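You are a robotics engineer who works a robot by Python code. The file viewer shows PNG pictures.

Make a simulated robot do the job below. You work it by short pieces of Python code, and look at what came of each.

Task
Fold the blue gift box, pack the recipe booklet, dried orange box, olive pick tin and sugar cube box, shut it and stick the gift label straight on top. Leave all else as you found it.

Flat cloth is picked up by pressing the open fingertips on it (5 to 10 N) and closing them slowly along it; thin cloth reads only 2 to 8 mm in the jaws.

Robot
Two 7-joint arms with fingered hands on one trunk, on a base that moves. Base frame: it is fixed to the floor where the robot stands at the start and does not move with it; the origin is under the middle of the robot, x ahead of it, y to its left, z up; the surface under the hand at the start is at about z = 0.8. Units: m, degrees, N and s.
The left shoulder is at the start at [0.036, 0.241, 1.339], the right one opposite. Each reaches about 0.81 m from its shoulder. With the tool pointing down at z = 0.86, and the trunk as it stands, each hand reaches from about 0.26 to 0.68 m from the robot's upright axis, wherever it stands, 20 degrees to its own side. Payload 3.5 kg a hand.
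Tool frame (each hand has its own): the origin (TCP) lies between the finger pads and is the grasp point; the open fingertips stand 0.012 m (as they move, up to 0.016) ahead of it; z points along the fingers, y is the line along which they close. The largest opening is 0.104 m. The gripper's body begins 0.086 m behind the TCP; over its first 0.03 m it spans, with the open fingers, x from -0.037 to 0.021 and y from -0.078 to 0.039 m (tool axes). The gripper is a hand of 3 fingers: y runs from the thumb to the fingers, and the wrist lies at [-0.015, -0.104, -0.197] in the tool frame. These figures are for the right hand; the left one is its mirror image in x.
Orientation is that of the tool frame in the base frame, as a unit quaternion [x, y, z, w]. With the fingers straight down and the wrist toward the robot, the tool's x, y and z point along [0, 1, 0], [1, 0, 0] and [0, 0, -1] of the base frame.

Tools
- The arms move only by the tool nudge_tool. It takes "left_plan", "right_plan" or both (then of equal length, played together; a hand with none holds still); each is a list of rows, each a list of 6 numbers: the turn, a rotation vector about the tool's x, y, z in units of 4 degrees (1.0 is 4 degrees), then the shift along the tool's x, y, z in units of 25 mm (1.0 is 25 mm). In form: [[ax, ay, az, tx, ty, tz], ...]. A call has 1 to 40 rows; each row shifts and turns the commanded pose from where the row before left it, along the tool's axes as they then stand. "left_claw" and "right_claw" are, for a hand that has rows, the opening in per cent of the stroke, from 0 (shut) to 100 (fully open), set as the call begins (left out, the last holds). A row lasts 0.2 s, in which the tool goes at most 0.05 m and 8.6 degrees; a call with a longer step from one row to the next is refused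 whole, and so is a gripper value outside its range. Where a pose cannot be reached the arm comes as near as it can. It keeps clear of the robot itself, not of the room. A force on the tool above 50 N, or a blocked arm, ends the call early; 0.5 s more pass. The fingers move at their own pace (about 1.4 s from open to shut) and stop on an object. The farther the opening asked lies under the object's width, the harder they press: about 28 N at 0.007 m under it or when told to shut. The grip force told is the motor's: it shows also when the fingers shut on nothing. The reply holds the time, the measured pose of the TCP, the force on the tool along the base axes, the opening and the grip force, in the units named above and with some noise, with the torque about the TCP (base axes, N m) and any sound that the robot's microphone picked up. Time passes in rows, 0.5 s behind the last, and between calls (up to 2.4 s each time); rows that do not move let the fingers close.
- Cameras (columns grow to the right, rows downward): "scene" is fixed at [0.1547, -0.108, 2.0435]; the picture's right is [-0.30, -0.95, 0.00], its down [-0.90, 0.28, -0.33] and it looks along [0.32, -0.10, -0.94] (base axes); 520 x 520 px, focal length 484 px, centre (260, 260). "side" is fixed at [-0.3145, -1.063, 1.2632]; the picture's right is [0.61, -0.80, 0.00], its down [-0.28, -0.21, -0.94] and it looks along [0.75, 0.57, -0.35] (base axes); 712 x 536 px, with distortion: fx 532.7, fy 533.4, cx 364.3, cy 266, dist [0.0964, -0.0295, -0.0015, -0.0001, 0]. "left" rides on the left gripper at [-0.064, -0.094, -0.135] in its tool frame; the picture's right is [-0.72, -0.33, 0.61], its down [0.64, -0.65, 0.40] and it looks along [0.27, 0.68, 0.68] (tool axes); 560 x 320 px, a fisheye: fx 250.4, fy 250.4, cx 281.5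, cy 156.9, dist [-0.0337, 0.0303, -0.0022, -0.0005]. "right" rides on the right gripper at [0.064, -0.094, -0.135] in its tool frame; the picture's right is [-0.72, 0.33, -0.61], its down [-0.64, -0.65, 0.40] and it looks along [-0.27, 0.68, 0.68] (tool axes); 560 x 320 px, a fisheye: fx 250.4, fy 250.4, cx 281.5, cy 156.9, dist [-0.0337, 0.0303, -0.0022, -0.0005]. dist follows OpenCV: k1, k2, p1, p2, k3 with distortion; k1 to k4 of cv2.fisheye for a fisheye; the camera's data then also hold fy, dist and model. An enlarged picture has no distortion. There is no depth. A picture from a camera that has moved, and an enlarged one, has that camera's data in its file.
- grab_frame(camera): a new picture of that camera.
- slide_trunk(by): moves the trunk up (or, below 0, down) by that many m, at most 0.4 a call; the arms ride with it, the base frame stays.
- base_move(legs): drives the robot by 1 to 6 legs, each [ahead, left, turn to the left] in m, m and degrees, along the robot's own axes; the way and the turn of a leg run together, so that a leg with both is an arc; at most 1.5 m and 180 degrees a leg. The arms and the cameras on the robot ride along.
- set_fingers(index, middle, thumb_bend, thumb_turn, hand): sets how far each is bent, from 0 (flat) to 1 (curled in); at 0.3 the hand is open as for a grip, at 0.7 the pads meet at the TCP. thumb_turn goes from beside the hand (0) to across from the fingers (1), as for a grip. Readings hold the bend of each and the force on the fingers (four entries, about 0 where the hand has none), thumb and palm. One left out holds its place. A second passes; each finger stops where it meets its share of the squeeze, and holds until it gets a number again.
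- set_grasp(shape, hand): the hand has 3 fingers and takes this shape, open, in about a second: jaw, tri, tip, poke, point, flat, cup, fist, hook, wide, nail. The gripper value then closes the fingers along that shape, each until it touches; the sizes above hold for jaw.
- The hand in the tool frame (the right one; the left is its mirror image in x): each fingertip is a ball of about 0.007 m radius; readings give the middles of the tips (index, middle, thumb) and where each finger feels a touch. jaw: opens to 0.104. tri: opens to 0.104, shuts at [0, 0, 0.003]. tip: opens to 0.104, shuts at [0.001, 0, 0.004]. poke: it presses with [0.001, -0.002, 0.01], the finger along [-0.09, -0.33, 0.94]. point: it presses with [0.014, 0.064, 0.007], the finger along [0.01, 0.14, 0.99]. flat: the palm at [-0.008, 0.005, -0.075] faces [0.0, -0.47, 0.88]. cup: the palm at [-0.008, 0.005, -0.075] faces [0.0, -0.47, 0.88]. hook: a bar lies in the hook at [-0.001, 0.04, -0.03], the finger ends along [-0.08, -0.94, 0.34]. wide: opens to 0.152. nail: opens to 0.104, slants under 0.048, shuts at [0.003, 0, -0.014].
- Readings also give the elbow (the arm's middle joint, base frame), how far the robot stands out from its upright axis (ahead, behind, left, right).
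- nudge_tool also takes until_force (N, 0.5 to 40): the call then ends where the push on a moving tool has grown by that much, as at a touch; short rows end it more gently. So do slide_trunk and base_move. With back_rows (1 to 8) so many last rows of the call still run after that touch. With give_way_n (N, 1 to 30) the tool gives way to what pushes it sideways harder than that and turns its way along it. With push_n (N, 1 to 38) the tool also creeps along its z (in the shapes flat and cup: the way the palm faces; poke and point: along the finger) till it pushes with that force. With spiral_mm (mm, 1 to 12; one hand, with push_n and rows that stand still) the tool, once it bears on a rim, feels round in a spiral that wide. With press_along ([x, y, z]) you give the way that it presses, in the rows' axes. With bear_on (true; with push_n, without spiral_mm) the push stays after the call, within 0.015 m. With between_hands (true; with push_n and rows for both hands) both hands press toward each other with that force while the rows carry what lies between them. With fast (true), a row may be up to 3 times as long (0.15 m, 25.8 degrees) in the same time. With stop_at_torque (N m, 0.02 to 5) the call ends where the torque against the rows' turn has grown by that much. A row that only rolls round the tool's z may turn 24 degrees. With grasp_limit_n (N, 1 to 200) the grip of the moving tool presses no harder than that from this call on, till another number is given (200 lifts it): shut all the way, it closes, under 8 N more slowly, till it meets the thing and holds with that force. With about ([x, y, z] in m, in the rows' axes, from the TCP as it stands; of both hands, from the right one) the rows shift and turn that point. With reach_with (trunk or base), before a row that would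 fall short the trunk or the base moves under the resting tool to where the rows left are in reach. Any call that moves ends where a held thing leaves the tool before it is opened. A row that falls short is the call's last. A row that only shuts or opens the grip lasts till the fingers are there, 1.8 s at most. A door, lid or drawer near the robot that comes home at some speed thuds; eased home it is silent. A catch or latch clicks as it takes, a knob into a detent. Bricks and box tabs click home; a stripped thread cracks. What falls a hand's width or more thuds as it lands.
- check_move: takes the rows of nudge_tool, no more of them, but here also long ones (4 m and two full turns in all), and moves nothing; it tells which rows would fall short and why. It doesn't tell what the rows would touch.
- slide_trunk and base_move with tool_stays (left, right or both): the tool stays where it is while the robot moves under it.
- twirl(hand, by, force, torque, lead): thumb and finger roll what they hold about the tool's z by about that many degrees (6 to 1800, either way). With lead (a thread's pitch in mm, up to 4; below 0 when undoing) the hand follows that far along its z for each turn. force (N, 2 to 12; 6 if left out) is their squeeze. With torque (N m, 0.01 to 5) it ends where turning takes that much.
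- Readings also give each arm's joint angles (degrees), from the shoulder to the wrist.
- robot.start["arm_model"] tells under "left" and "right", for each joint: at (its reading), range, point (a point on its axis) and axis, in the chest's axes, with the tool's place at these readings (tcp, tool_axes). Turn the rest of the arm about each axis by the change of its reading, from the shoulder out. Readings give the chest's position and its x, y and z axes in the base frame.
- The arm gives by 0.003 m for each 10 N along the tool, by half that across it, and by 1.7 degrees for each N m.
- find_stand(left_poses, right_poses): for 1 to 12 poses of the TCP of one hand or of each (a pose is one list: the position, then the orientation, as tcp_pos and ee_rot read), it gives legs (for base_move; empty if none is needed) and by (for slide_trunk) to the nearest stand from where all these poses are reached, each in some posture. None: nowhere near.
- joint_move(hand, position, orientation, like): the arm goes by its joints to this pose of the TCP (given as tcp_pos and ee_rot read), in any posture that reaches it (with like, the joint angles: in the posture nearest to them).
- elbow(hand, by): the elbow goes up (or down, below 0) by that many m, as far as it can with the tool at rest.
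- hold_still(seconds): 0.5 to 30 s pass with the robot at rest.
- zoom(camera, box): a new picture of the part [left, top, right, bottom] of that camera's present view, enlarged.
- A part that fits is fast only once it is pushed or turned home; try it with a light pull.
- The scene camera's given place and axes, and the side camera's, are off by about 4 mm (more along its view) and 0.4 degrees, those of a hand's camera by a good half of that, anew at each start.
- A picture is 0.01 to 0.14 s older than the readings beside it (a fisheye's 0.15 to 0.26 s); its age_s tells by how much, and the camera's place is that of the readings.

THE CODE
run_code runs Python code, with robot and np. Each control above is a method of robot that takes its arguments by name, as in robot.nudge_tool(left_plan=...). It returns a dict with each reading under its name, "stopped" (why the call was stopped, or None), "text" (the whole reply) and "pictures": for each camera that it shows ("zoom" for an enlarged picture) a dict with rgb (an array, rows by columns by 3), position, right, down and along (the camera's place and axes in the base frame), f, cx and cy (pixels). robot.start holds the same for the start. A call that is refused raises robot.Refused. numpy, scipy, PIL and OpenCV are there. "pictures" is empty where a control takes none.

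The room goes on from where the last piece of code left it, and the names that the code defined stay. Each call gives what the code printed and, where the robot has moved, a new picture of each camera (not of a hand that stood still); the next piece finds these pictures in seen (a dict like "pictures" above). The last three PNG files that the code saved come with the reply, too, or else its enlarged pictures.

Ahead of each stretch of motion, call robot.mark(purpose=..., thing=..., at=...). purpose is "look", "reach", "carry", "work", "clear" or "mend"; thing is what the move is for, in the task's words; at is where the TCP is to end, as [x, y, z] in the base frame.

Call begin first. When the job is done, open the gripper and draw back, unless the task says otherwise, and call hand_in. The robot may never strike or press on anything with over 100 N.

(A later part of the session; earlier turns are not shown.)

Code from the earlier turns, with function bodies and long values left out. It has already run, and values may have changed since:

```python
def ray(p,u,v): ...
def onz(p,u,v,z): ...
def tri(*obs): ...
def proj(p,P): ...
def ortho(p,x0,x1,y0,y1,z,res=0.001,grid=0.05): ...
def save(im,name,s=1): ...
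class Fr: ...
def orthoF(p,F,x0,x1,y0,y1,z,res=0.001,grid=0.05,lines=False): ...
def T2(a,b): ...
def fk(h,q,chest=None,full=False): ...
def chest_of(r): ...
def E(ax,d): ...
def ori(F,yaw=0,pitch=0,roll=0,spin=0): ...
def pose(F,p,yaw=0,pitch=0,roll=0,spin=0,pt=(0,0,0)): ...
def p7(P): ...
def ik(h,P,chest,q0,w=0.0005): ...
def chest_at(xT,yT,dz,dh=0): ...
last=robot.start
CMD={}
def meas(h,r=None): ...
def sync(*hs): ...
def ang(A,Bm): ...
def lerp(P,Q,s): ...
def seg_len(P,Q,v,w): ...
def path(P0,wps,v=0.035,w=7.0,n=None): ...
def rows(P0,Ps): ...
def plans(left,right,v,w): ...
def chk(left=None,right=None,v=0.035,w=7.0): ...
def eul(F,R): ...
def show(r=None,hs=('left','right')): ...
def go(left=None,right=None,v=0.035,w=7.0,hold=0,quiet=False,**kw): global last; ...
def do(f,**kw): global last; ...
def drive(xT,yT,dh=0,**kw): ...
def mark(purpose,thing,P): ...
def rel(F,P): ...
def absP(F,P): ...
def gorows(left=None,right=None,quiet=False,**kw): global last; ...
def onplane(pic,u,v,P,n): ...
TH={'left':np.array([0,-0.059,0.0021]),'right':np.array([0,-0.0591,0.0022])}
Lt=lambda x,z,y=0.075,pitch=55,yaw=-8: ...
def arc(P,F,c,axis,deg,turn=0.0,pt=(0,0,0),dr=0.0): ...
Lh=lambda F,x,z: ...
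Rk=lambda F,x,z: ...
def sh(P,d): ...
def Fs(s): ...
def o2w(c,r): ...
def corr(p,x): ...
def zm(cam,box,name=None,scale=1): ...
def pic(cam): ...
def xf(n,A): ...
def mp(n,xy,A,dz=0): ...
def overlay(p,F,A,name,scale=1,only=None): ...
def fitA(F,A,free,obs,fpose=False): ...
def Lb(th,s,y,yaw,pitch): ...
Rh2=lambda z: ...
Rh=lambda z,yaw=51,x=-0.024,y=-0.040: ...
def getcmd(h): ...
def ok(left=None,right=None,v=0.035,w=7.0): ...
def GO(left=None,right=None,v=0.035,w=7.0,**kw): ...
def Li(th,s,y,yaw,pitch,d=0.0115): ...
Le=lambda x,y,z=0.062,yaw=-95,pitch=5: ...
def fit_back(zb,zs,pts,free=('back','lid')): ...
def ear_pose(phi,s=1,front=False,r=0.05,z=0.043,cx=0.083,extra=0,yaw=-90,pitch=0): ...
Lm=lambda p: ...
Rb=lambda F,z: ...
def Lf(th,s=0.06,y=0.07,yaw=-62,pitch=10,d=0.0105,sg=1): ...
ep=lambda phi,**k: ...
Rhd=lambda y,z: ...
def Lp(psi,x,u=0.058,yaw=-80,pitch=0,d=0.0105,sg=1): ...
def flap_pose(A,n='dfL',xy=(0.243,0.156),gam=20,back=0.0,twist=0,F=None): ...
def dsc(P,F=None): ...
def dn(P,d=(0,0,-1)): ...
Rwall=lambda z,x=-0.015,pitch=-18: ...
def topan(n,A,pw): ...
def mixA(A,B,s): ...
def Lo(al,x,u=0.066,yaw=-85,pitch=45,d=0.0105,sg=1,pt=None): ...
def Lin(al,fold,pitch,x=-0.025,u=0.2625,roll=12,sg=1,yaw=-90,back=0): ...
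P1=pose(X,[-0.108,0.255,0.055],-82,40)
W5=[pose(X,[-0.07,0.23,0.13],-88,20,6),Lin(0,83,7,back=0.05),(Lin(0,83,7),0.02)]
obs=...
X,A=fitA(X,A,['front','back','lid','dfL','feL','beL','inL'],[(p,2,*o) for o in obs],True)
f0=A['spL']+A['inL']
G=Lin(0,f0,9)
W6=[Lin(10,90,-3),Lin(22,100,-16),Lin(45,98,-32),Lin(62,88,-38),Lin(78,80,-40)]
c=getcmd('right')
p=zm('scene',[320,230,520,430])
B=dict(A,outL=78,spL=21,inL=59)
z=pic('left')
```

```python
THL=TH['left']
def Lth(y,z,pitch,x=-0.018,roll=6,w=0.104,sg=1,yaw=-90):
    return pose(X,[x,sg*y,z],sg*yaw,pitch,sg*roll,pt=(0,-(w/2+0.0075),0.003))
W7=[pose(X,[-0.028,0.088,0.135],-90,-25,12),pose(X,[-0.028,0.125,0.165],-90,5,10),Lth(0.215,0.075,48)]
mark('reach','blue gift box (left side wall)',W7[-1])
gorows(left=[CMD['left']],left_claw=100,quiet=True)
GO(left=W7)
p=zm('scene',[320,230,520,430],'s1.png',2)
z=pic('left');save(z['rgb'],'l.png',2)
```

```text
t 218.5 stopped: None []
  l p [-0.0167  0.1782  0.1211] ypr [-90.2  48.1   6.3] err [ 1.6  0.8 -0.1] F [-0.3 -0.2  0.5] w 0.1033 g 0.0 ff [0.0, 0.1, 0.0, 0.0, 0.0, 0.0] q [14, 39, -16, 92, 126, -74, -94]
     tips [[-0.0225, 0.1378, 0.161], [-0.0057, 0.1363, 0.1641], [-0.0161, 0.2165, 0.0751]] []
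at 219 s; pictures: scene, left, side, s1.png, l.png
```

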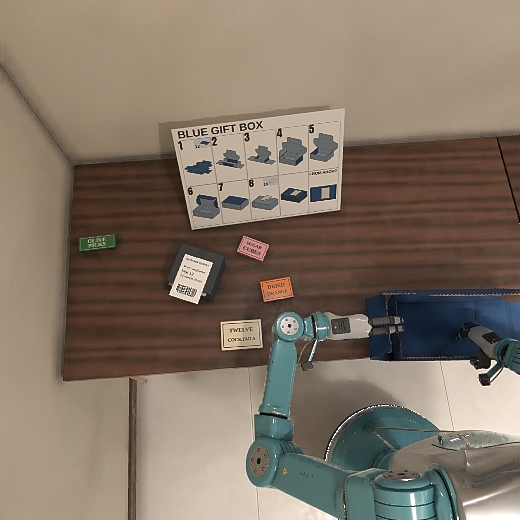

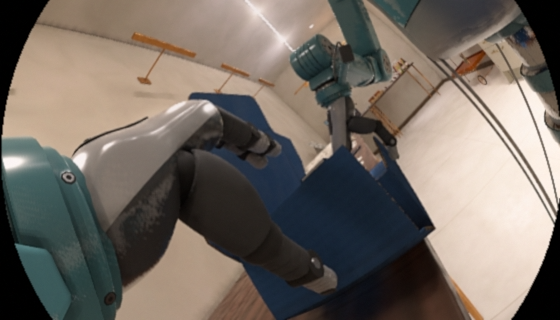

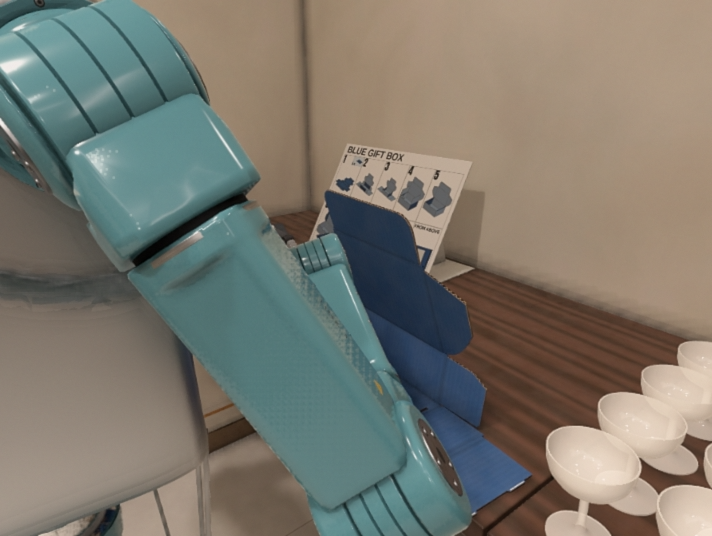

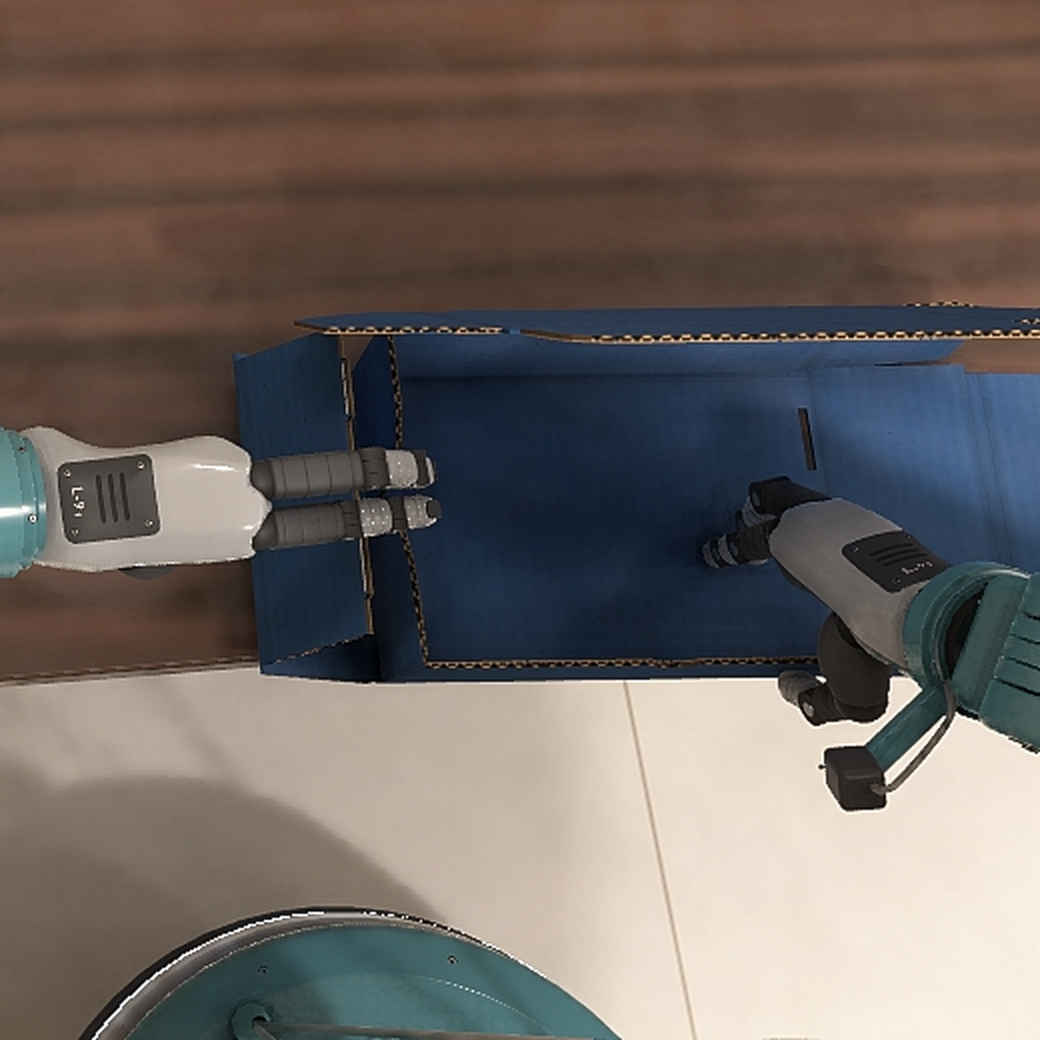

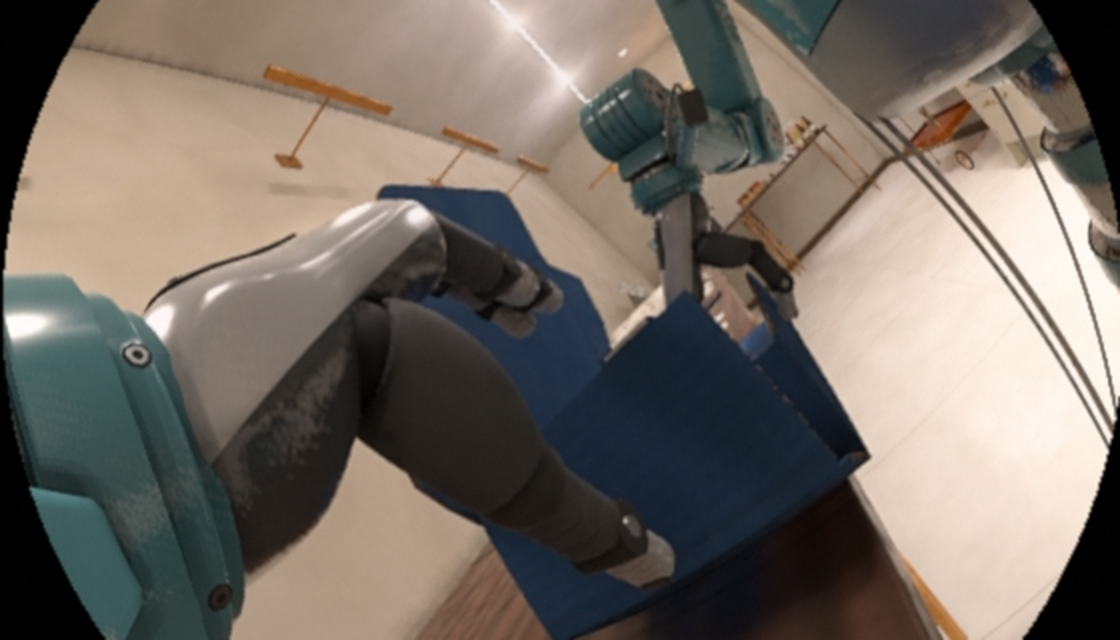

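```python
obs=[('outL',(-0.079,0.1995),(263,673)),('outL',(0.079,0.1995),(236,354)),('inL',(-0.072,0.2847),(369,635))]
_,A=fitA(X,dict(A,outL=37),['outL','inL'],[(p,2,*o) for o in obs])
overlay(p,X,A,'ov.png',2,only=['inL','outL','spL','front','base'])
a0=A['outL']
def Lr(al,u,pitch,d=0.0105,w=0.044,sg=1,x=-0.016,roll=4):
    t=np.radians(al);return Lth(0.119+u*np.cos(t)+d*np.sin(t),0.002+u*np.sin(t)-d*np.cos(t),pitch,x,roll,w,sg)
W8=[Lth(0.228,0.06,54,w=0.044),Lth(0.215,0.036,57,w=0.044)]
W9=[Lr(a0,0.072,57),Lr(52,0.072,51),Lr(70,0.070,42),Lr(89,0.066,32)]
W10=[Lr(89,0.058,14),Lr(88,0.05,-3)]
print(ok(left=W8+W9+W10,v=0.03,w=7))
for P in W8+W9+W10: print(X.l(P[0]+P[1]@[0,-0.0295,0.003]).round(3),X.l(P[0]+P[1]@[0,0.0295,0.003]).round(3),'wrist',X.l(P[0]+P[1]@[0.015,-0.104,-0.197]).round(3))
print(mp('inL',(0,0.2847),A,-0.003),mp('inL',(0,0.2065),A,-0.003))
```

```text
{'outL': np.float64(34.8), 'inL': np.float64(60.5)}  res mm [0.7 0.7 0. ]
True
[-0.018  0.228  0.06 ] [-0.018  0.193  0.108] wrist [-0.024  0.434  0.118]
[-0.018  0.215  0.036] [-0.018  0.183  0.085] wrist [-0.024  0.424  0.083]
[-0.016  0.184  0.034] [-0.016  0.152  0.084] wrist [-0.015  0.393  0.081]
[-0.016  0.172  0.052] [-0.016  0.134  0.098] wrist [-0.015  0.374  0.121]
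[-0.016  0.153  0.064] [-0.016  0.109  0.104] wrist [-0.015  0.342  0.163]
[-0.016  0.131  0.068] [-0.016  0.081  0.099] wrist [-0.015  0.3    0.198]
[-0.016  0.131  0.06 ] [-0.016  0.073  0.074] wrist [-0.015  0.251  0.236]
[-0.016  0.131  0.052] [-0.016  0.072  0.049] wrist [-0.015  0.195  0.256]
[0.         0.15628119 0.12490304] [0.         0.19163638 0.0551517 ]
at 219 s; pictures: scene, side, ov.png
```

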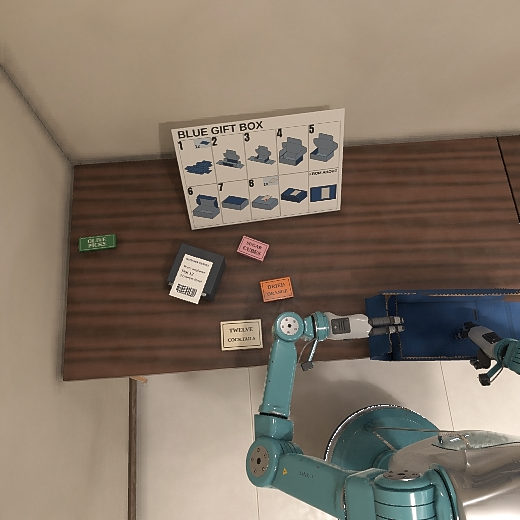

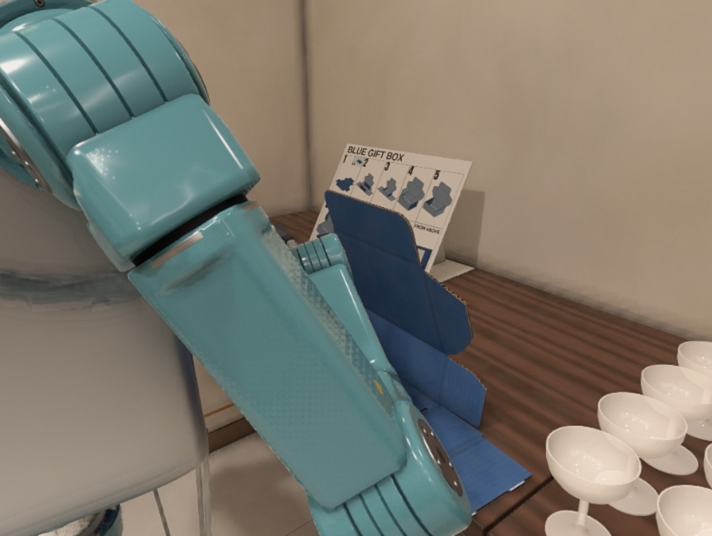

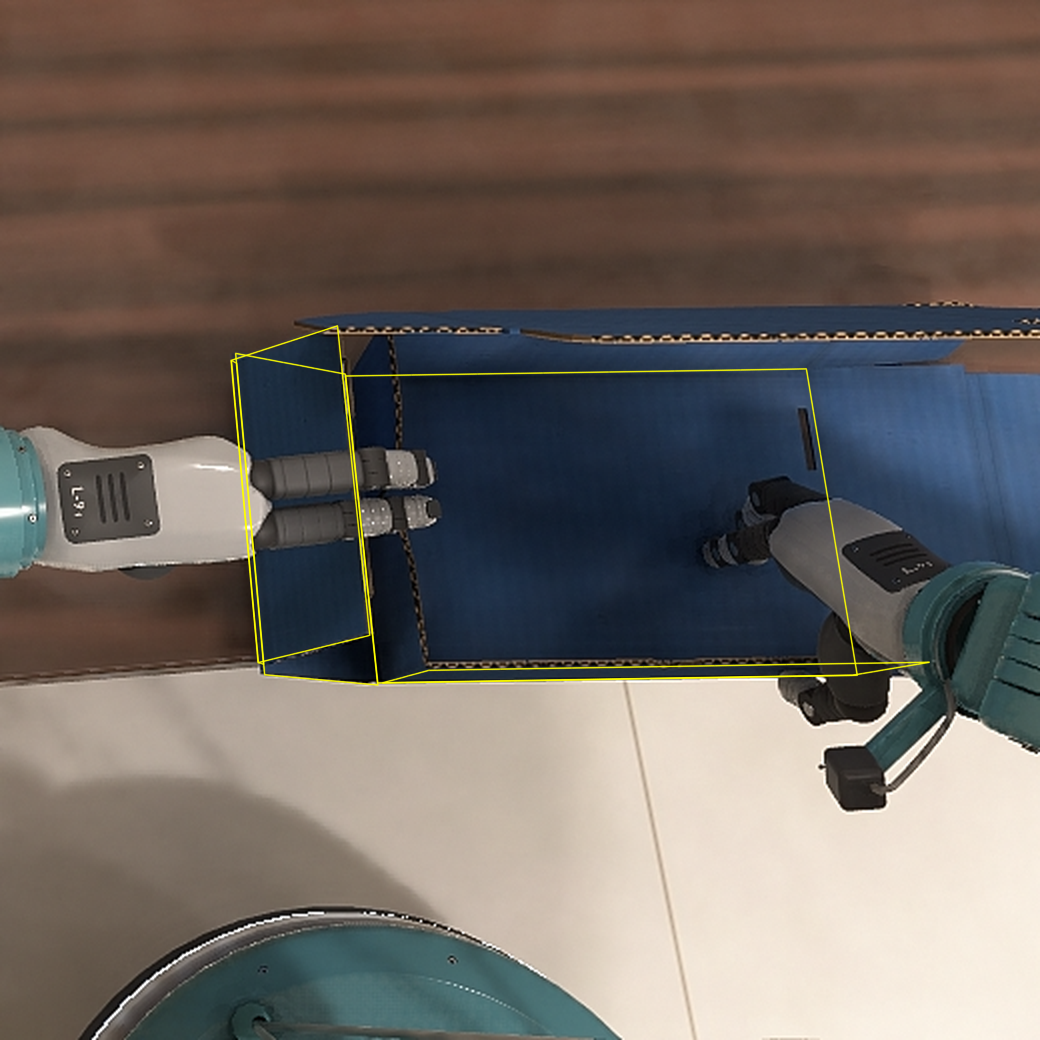

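```python
W8=[Lth(0.228,0.06,54,w=0.044),Lth(0.215,0.033,58,w=0.044)]
W9=[Lr(38,0.076,58),Lr(53,0.075,54),Lr(70,0.071,43),Lr(89,0.066,32)]
mark('work','blue gift box (left side wall)',W9[-1])
GO(left=W8+[(P,0.015) for P in W9],left_claw=42,w=6)
show(hs=('right',))
p=zm('scene',[320,230,520,430],'s1.png',2)
z=pic('left');save(z['rgb'],'l.png',2)
```

```text
t 221.0 stopped: None []
  l p [-0.0146  0.1079  0.0879] ypr [-90.2  32.1   4.6] err [1.6 0.7 1.9] F [-1.2  1.   2.7] w 0.0266 g 1.1 ff [1.0, 0.1, 0.0, 0.0, 1.6, 0.1] q [21, 37, -30, 100, 103, -63, -78]
     tips [[-0.0207, 0.0936, 0.0934], [-0.004, 0.0937, 0.0935], [-0.0145, 0.1282, 0.0728]] [('left_touch', [[-0.0098, 0.0152, 0.0118], None, [0.0002, -0.0188, 0.0061]])]
t 221.0 stopped: None []
  r p [-0.0698 -0.0703  0.0292] ypr [ 12.1 -16.5  -0.3] err [4.4 2.1 7.6] F [-0.1 -1.8 19.6] w 0.0614 g 10.4 ff [0.0, 19.6, 0.1, 0.1, 1.6, 0.1] q [28, 27, -60, 124, 16, -98, 56]
     tips [[-0.0175, -0.0532, 0.0099], [-0.0158, -0.0711, 0.0105], [-0.0853, -0.0673, 0.0395]] [('right_touch', [None, [-0.008, 0.0565, 0.0107], [0.0048, -0.0115, -0.008]])]
at 221 s; pictures: scene, left, side, s1.png, l.png
```

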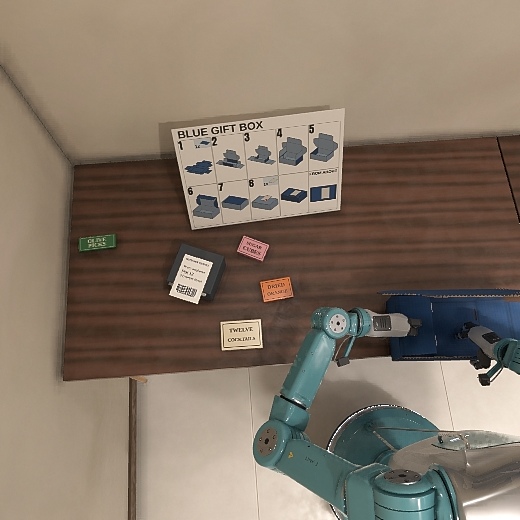

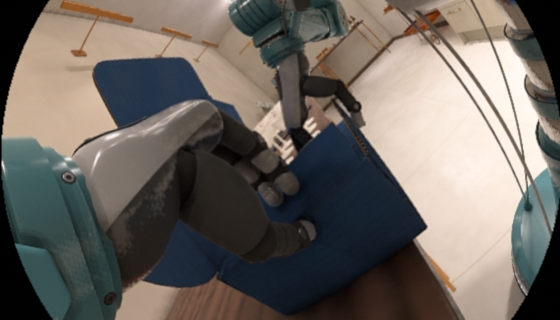

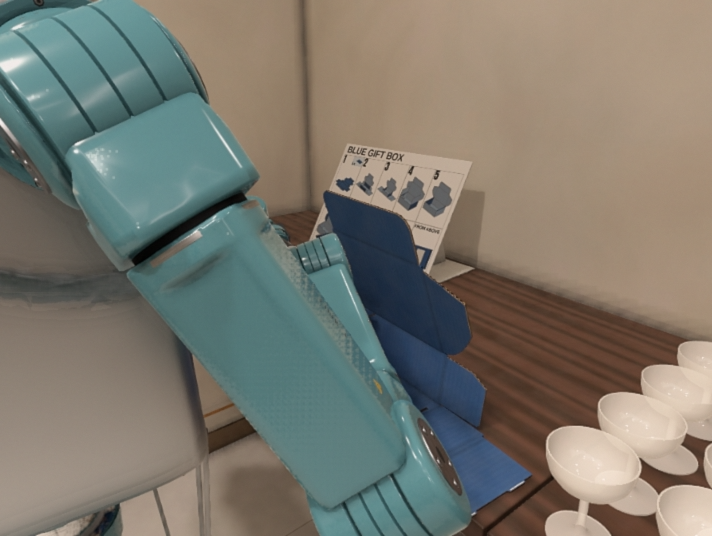

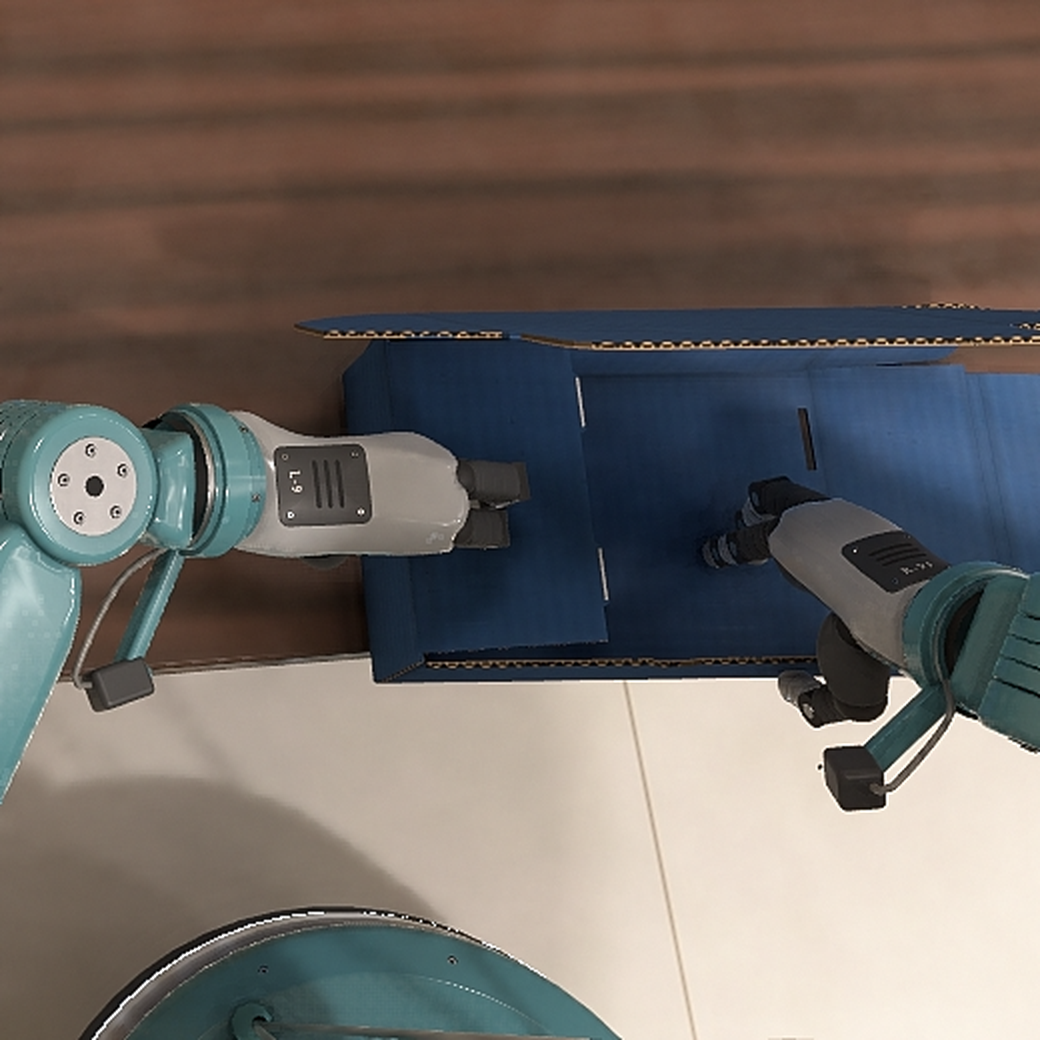

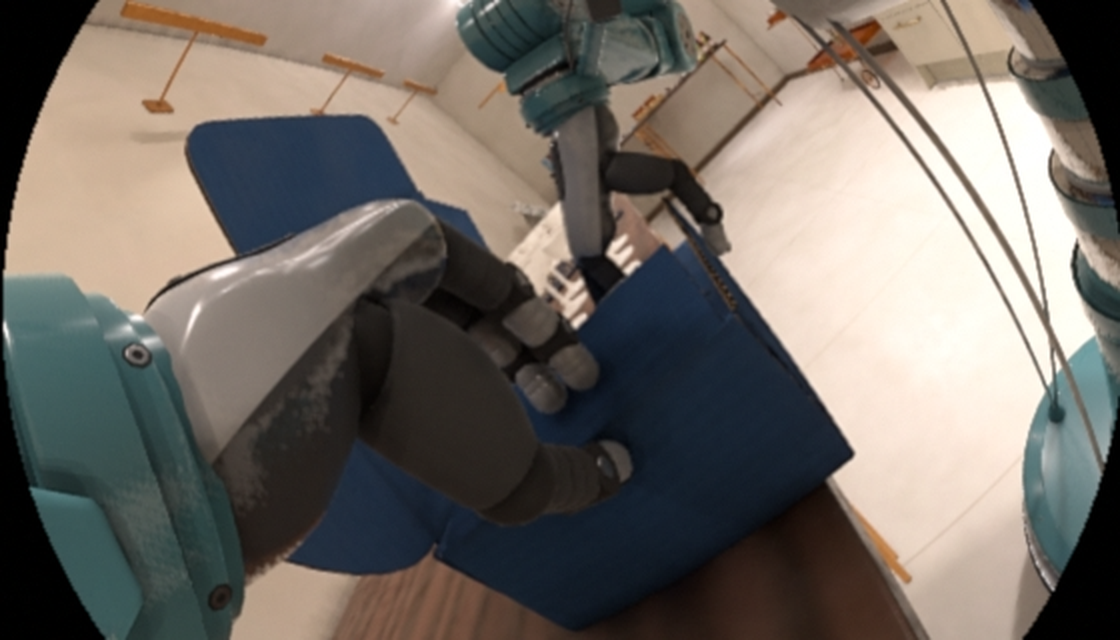

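```python
w=0.055
W10=[Lr(89,0.064,31,w=w),Lr(89,0.059,14,w=w),Lr(88,0.052,-3,w=w)]
mark('work','blue gift box (left inner wall)',W10[-1])
GO(left=[(P,0.012) for P in W10],left_claw=53,w=5)
print(last['left_fingertips'])
show(hs=('right',))
p=zm('scene',[320,230,520,430],'s1.png',2)
z=pic('left');save(z['rgb'],'l.png',2)
```

```text
t 223.0 stopped: None []
  l p [-0.0136  0.0958  0.0552] ypr [-90.1  -2.8   4.1] err [ 2.6 -0.4  0.4] F [-0.4 -0.3  1.5] w 0.0553 g 0.1 ff [0.6, 0.9, 0.0, 0.0, 0.0, 0.0] q [37, 32, -50, 108, 64, -74, -42]
     tips [[-0.02, 0.0613, 0.0483], [-0.0027, 0.0609, 0.0495], [-0.0126, 0.1322, 0.0539]] [('left_touch', [[-0.0076, 0.0318, 0.0093], [0.006, 0.0336, 0.0121], None])]
[[-0.0067, 0.0348, 0.0047], [0.0107, 0.0351, 0.0048], [0.0007, -0.0363, 0.0031]]
t 223.0 stopped: None []
  r p [-0.0698 -0.0704  0.0292] ypr [ 12.1 -16.5  -0.1] err [4.3 1.9 7.6] F [-0.  -1.6 18.5] w 0.0608 g 10.2 ff [0.0, 19.2, 0.1, 0.0, 1.4, 0.0] q [28, 27, -60, 124, 16, -98, 56]
     tips [[-0.0176, -0.0533, 0.01], [-0.0159, -0.0712, 0.0104], [-0.0853, -0.0675, 0.0396]] [('right_touch', [None, [-0.0086, 0.0572, 0.0113], [0.005, -0.011, -0.0083]])]
at 223 s; pictures: scene, left, side, s1.png, l.png
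```

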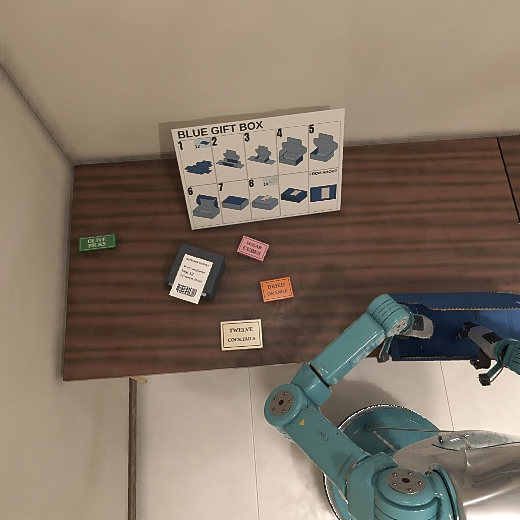

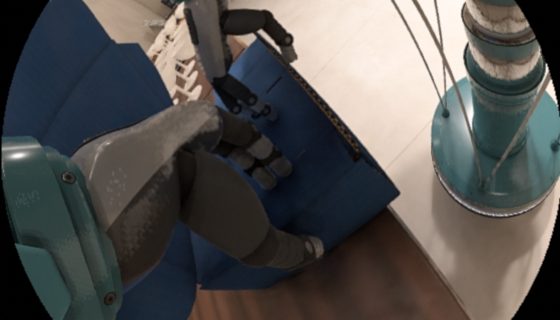

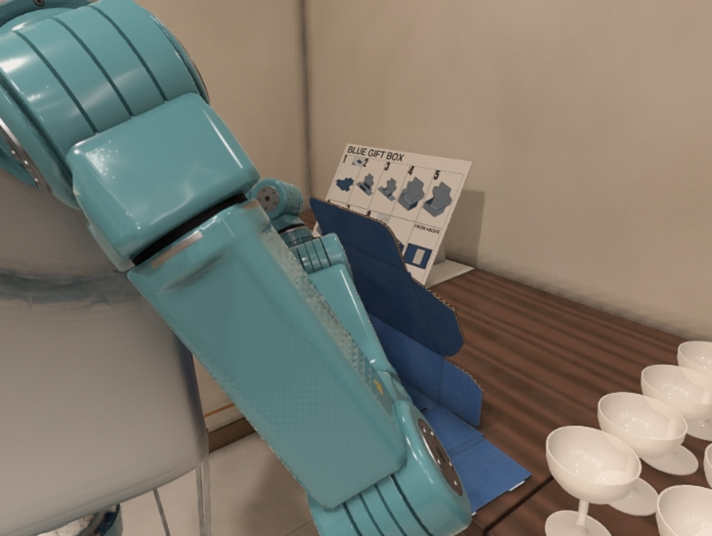

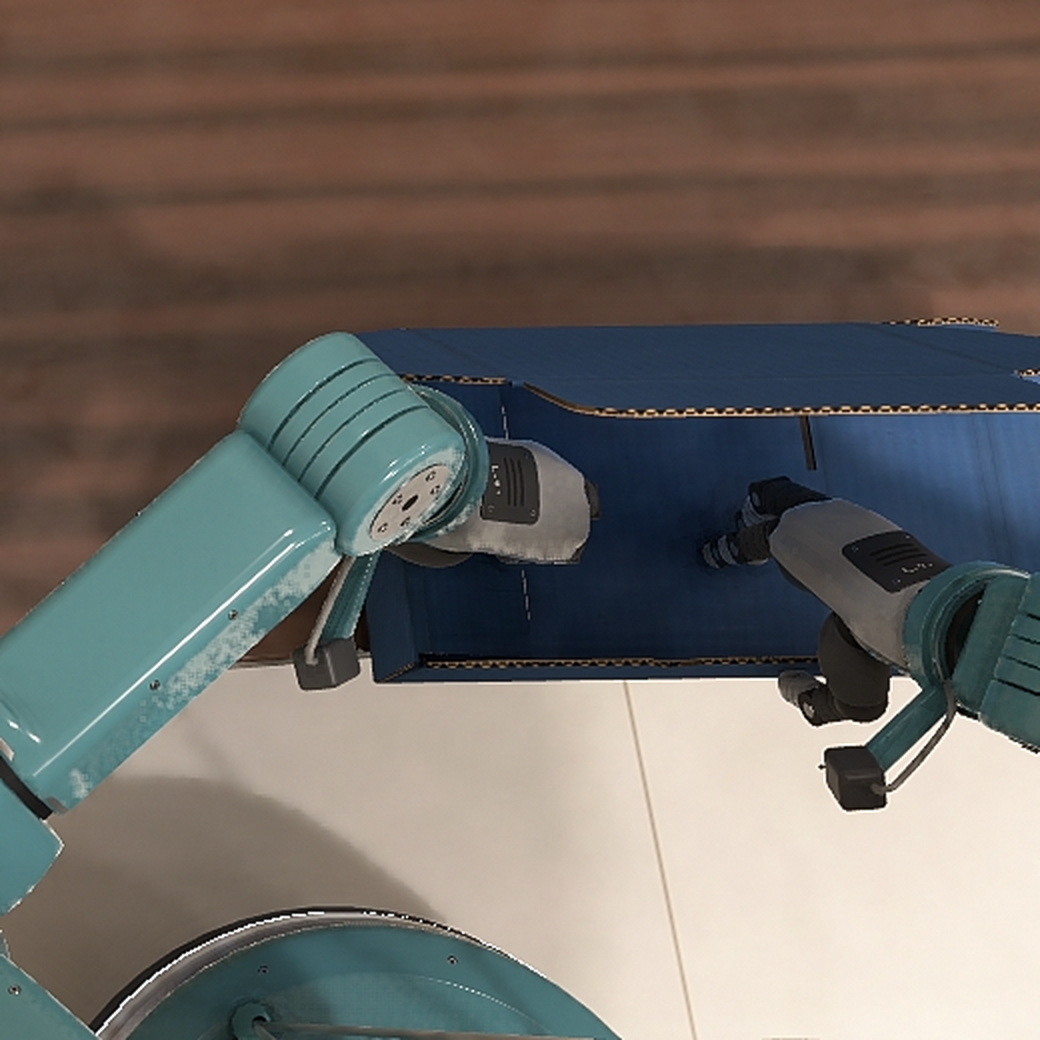

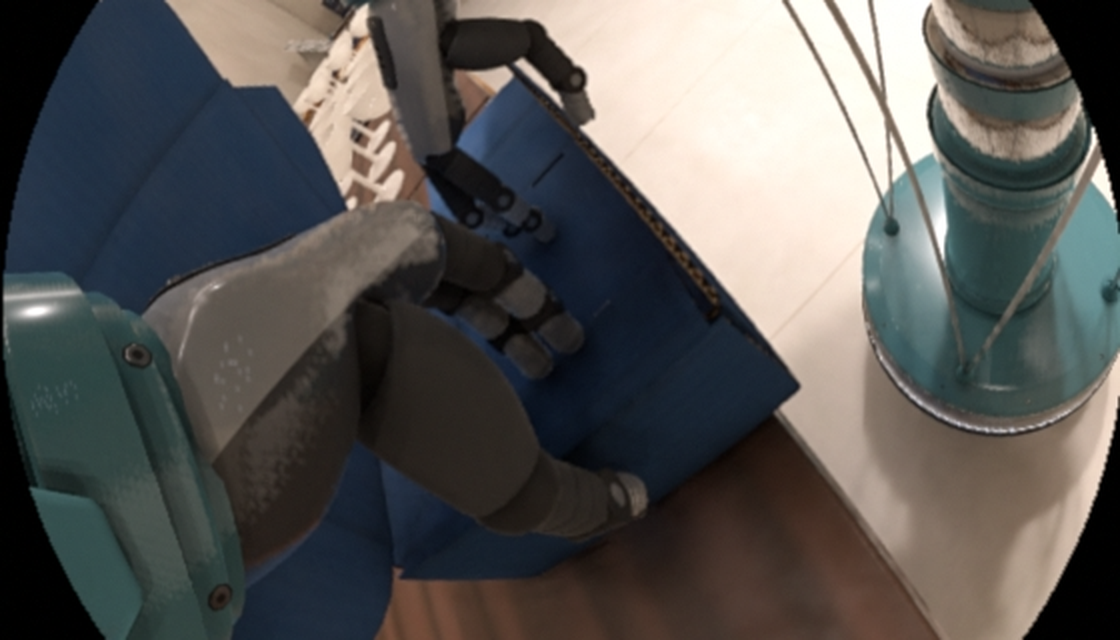

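```python
def Lc(y,z,pitch=0,x=-0.018,roll=6,sg=1,yaw=-90): return pose(X,[x,sg*y,z],sg*yaw,pitch,sg*roll,pt=(0,0,0.003))
mark('work','blue gift box (left inner wall tabs)',Lc(0.117,0.036))
r=gorows(left=[Lc(0.107,0.049,-2,-0.017,5),Lc(0.114,0.045,-1),Lc(0.117,0.042)]+[Lc(0.117,0.042)]*5,left_claw=0,grasp_limit_n=24)
print([l for l in r['text'].split('\n') if not l.startswith(('left','right','chest','robot','trunk','stands'))])
show(hs=('right',))
p=zm('scene',[320,230,520,430],'s1.png',2)
z=pic('left');save(z['rgb'],'l.png',2)
```

```text
t 225.1 stopped: None []
  l p [-0.0168  0.1162  0.0454] ypr [-90.    0.1   6. ] err [ 1.6 -0.8  0.4] F [-0.6 -1.3  1.3] w 0.0411 g 0.0 ff [0.2, 1.7, 0.1, 0.1, 0.1, 0.0] q [33, 37, -48, 109, 67, -68, -47]
     tips [[-0.0221, 0.0774, 0.0405], [-0.0062, 0.0799, 0.0432], [-0.0162, 0.1321, 0.0428]] [('left_touch', [None, [0.0083, 0.0338, 0.0094], None])]
['time_s: 225.1']
t 225.1 stopped: None []
  r p [-0.0698 -0.0704  0.0292] ypr [ 12.1 -16.5  -0.1] err [4.3 1.9 7.6] F [ 0.1 -2.2 19.7] w 0.0608 g 10.4 ff [0.0, 19.2, 0.0, 0.0, 1.6, 0.0] q [28, 27, -60, 124, 16, -98, 56]
     tips [[-0.0176, -0.0533, 0.01], [-0.0159, -0.0712, 0.0104], [-0.0853, -0.0675, 0.0396]] [('right_touch', [None, [-0.0085, 0.057, 0.0109], [0.0053, -0.0114, -0.0081]])]
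at 225 s; pictures: scene, left, side, s1.png, l.png
```

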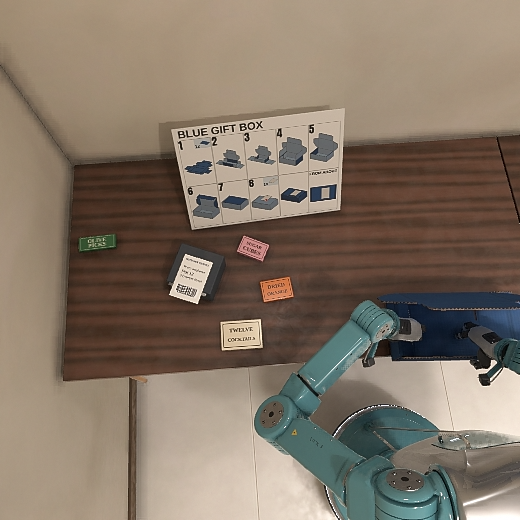

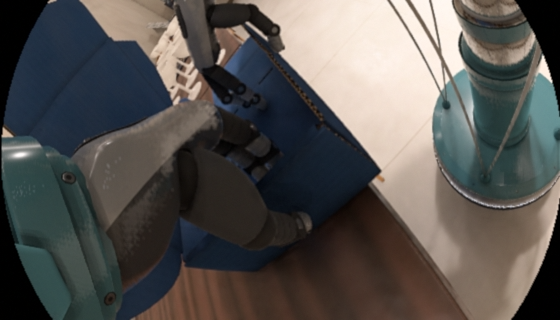

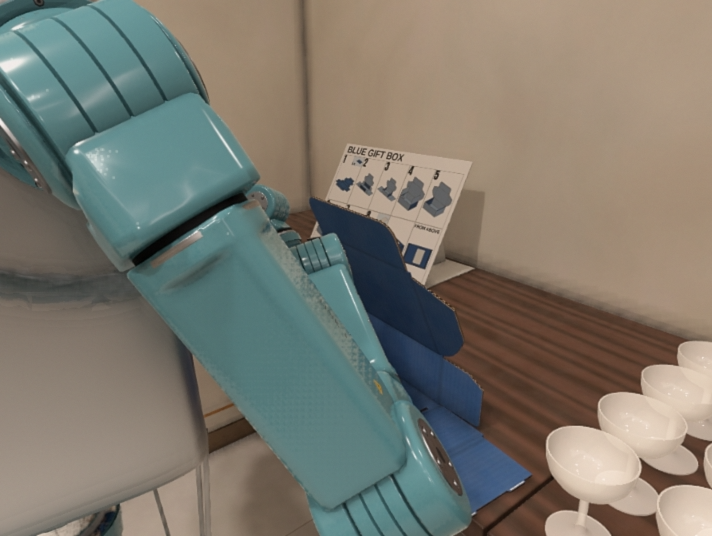

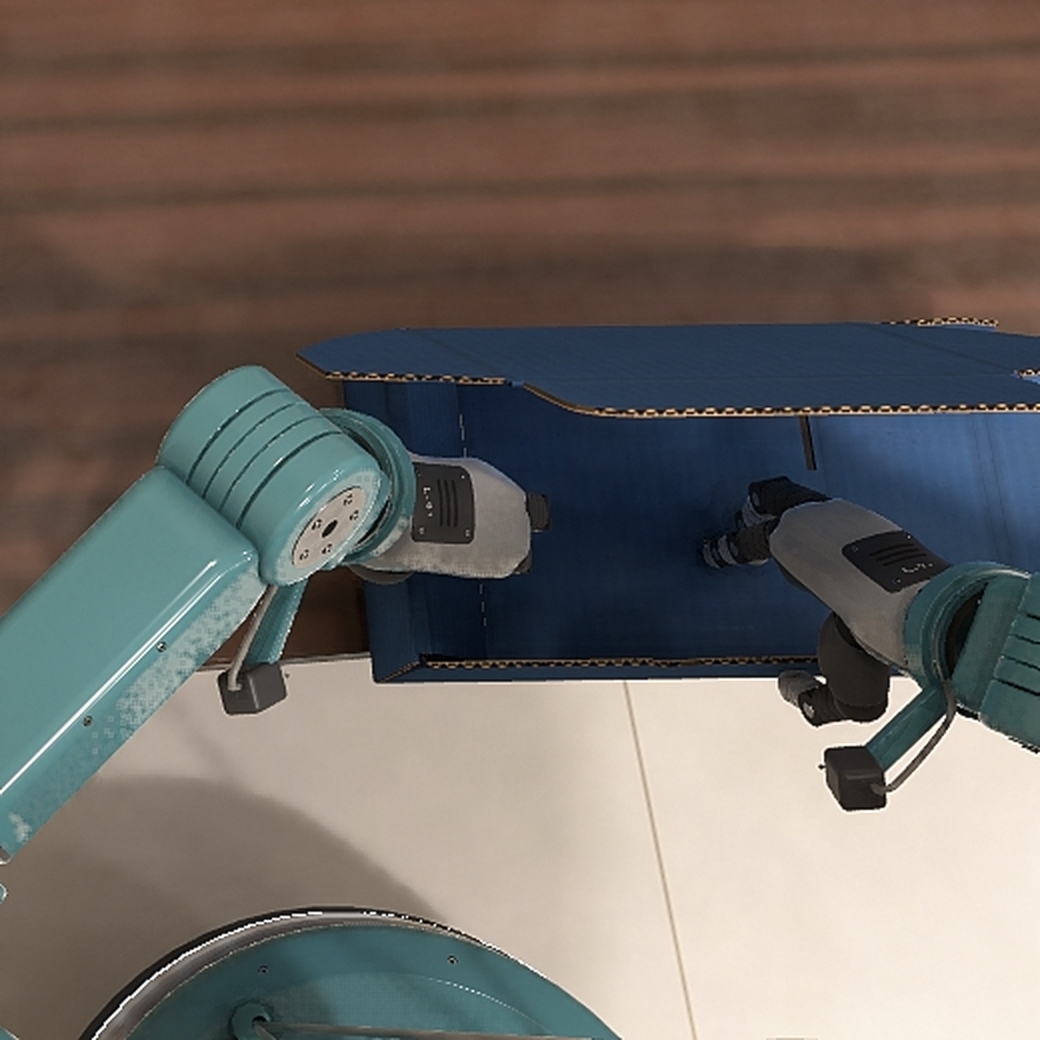

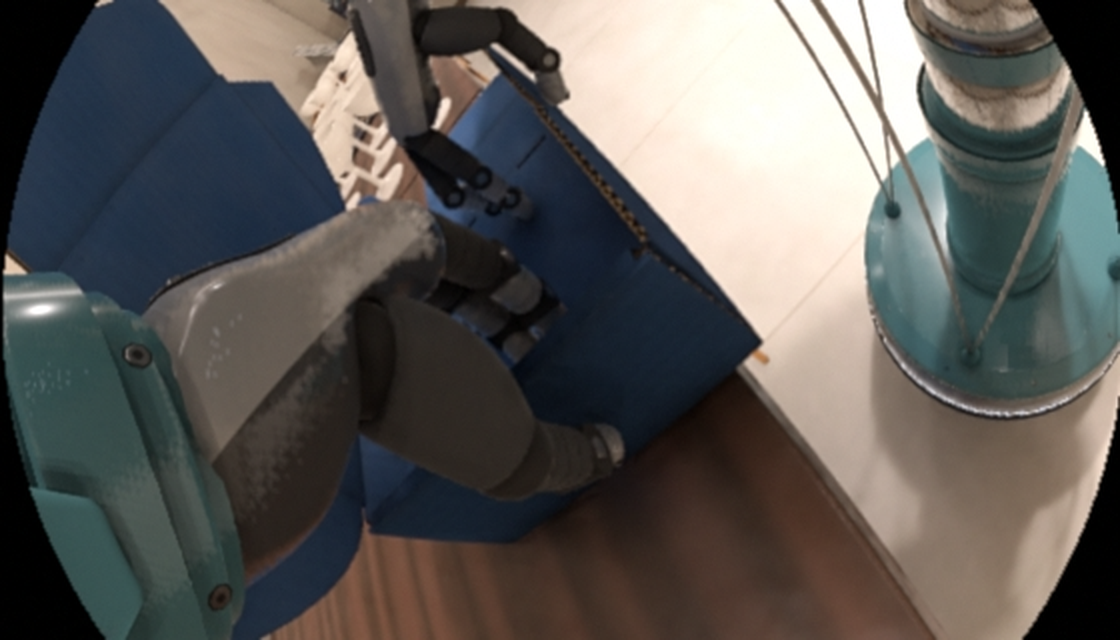

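```python
r=gorows(left=[CMD['left']]*4,left_claw=0)
print([l for l in r['text'].split('\n') if not l.startswith(('left','right','chest','robot','trunk','stands'))])
print(last['left_fingertips'])
p=zm('scene',[320,230,520,430],'s1.png',2)
z=pic('left');save(z['rgb'],'l.png',2)
```

```text
t 226.7 stopped: None []
  l p [-0.0167  0.1196  0.0446] ypr [-90.   -0.1   5.9] err [ 1.7  2.6 -0.4] F [ 0.2  4.9 -0.3] w 0.0317 g 13.4 ff [1.9, 1.0, 0.0, 0.1, 7.8, 0.0] q [33, 37, -48, 109, 67, -68, -47]
     tips [[-0.0224, 0.087, 0.0402], [-0.005, 0.0889, 0.0428], [-0.016, 0.1285, 0.0425]] [('left_touch', [[-0.0054, 0.0271, 0.0068], [0.0115, 0.0251, 0.0061], [-0.0009, -0.0027, 0.0031]])]
['time_s: 226.7']
[[-0.0062, 0.0326, 0.0037], [0.0114, 0.0308, 0.003], [0.0004, -0.0089, 0.0022]]
at 227 s; pictures: scene, left, side, s1.png, l.png
```

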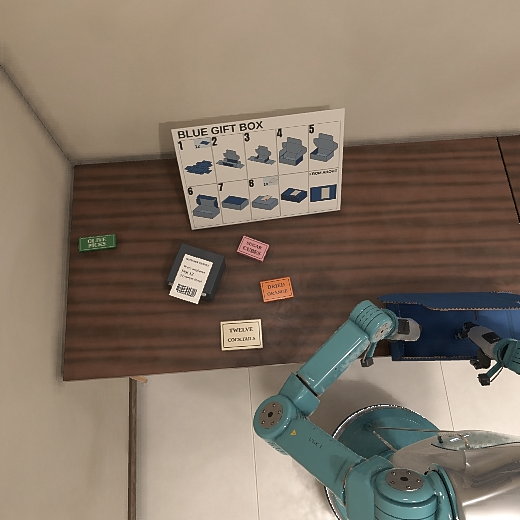

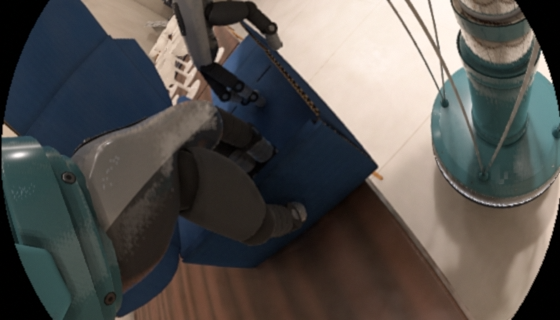

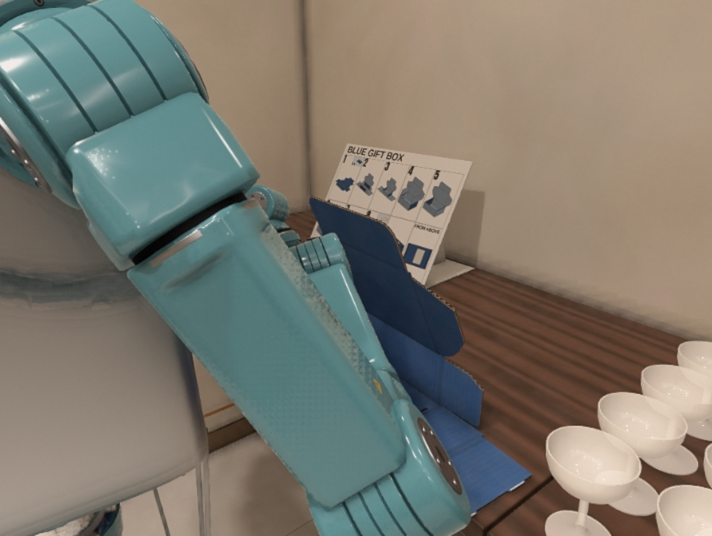

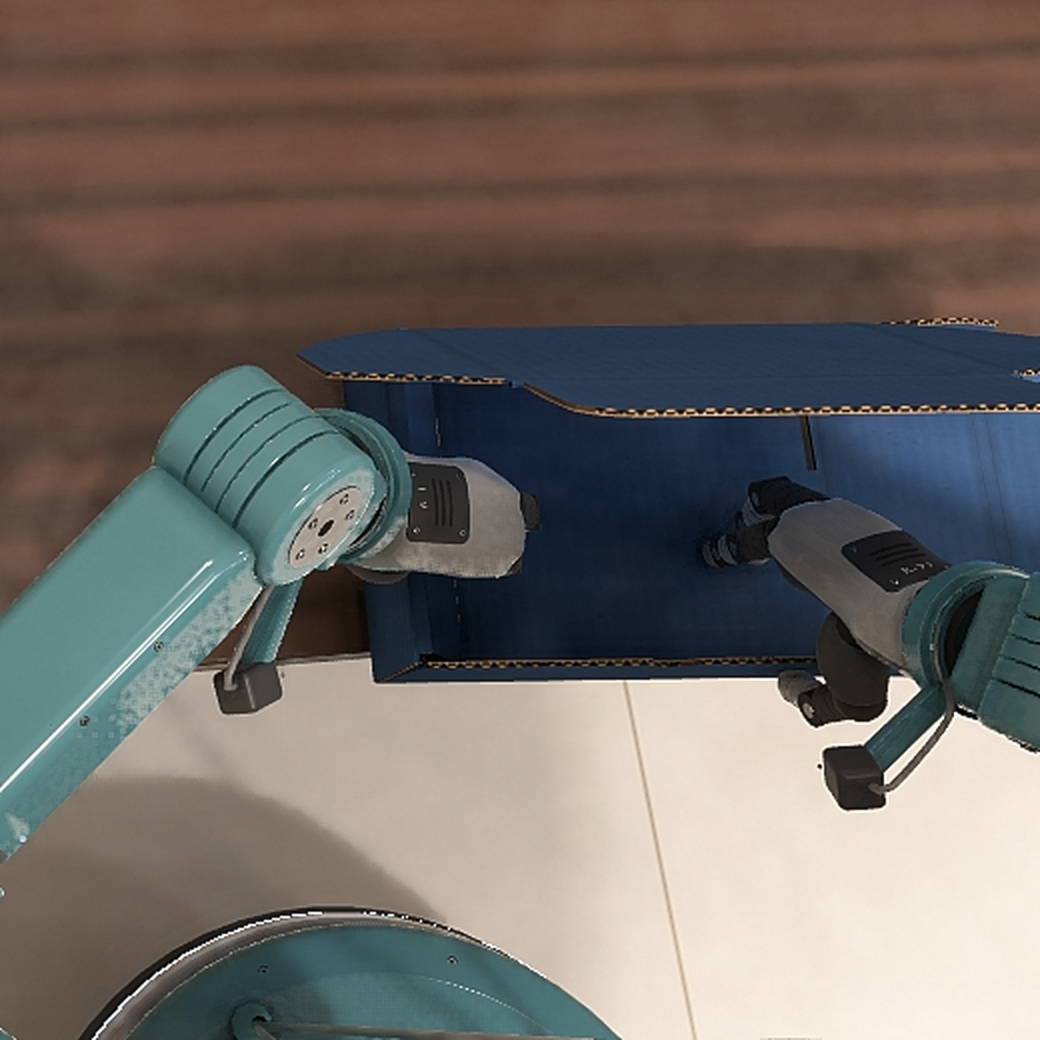

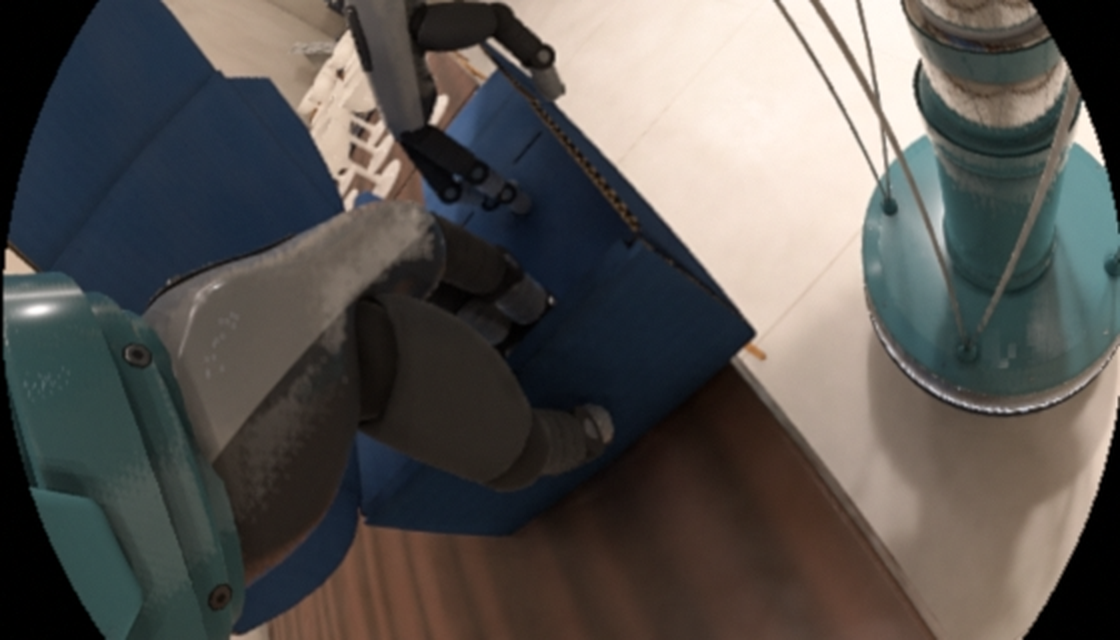

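```python
r=gorows(left=[Lc(0.119,0.042)]*6,left_claw=0)
print([l for l in r['text'].split('\n') if not l.startswith(('left','right','chest','robot','trunk','stands'))])
print(last['left_fingertips'])
p=zm('scene',[320,230,520,430],'s1.png',2)
```

```text
t 228.7 stopped: None []
  l p [-0.016   0.1223  0.0437] ypr [-89.9  -0.2   6. ] err [ 2.3  3.3 -1.3] F [ 0.4  8.4 -0.5] w 0.0223 g 23.8 ff [8.1, 5.0, 0.0, 0.0, 21.3, 0.0] q [33, 37, -47, 109, 67, -68, -48]
     tips [[-0.0213, 0.0965, 0.04], [-0.0045, 0.0968, 0.0425], [-0.0158, 0.127, 0.0416]] [('left_touch', [[-0.0056, 0.0217, 0.0059], [0.0108, 0.0216, 0.0053], [0.0003, -0.0002, 0.0023]])]
['time_s: 228.7']
[[-0.0057, 0.0258, 0.003], [0.0112, 0.0255, 0.0023], [0.0, -0.0047, 0.0021]]
at 229 s; pictures: scene, left, side, s1.png
```

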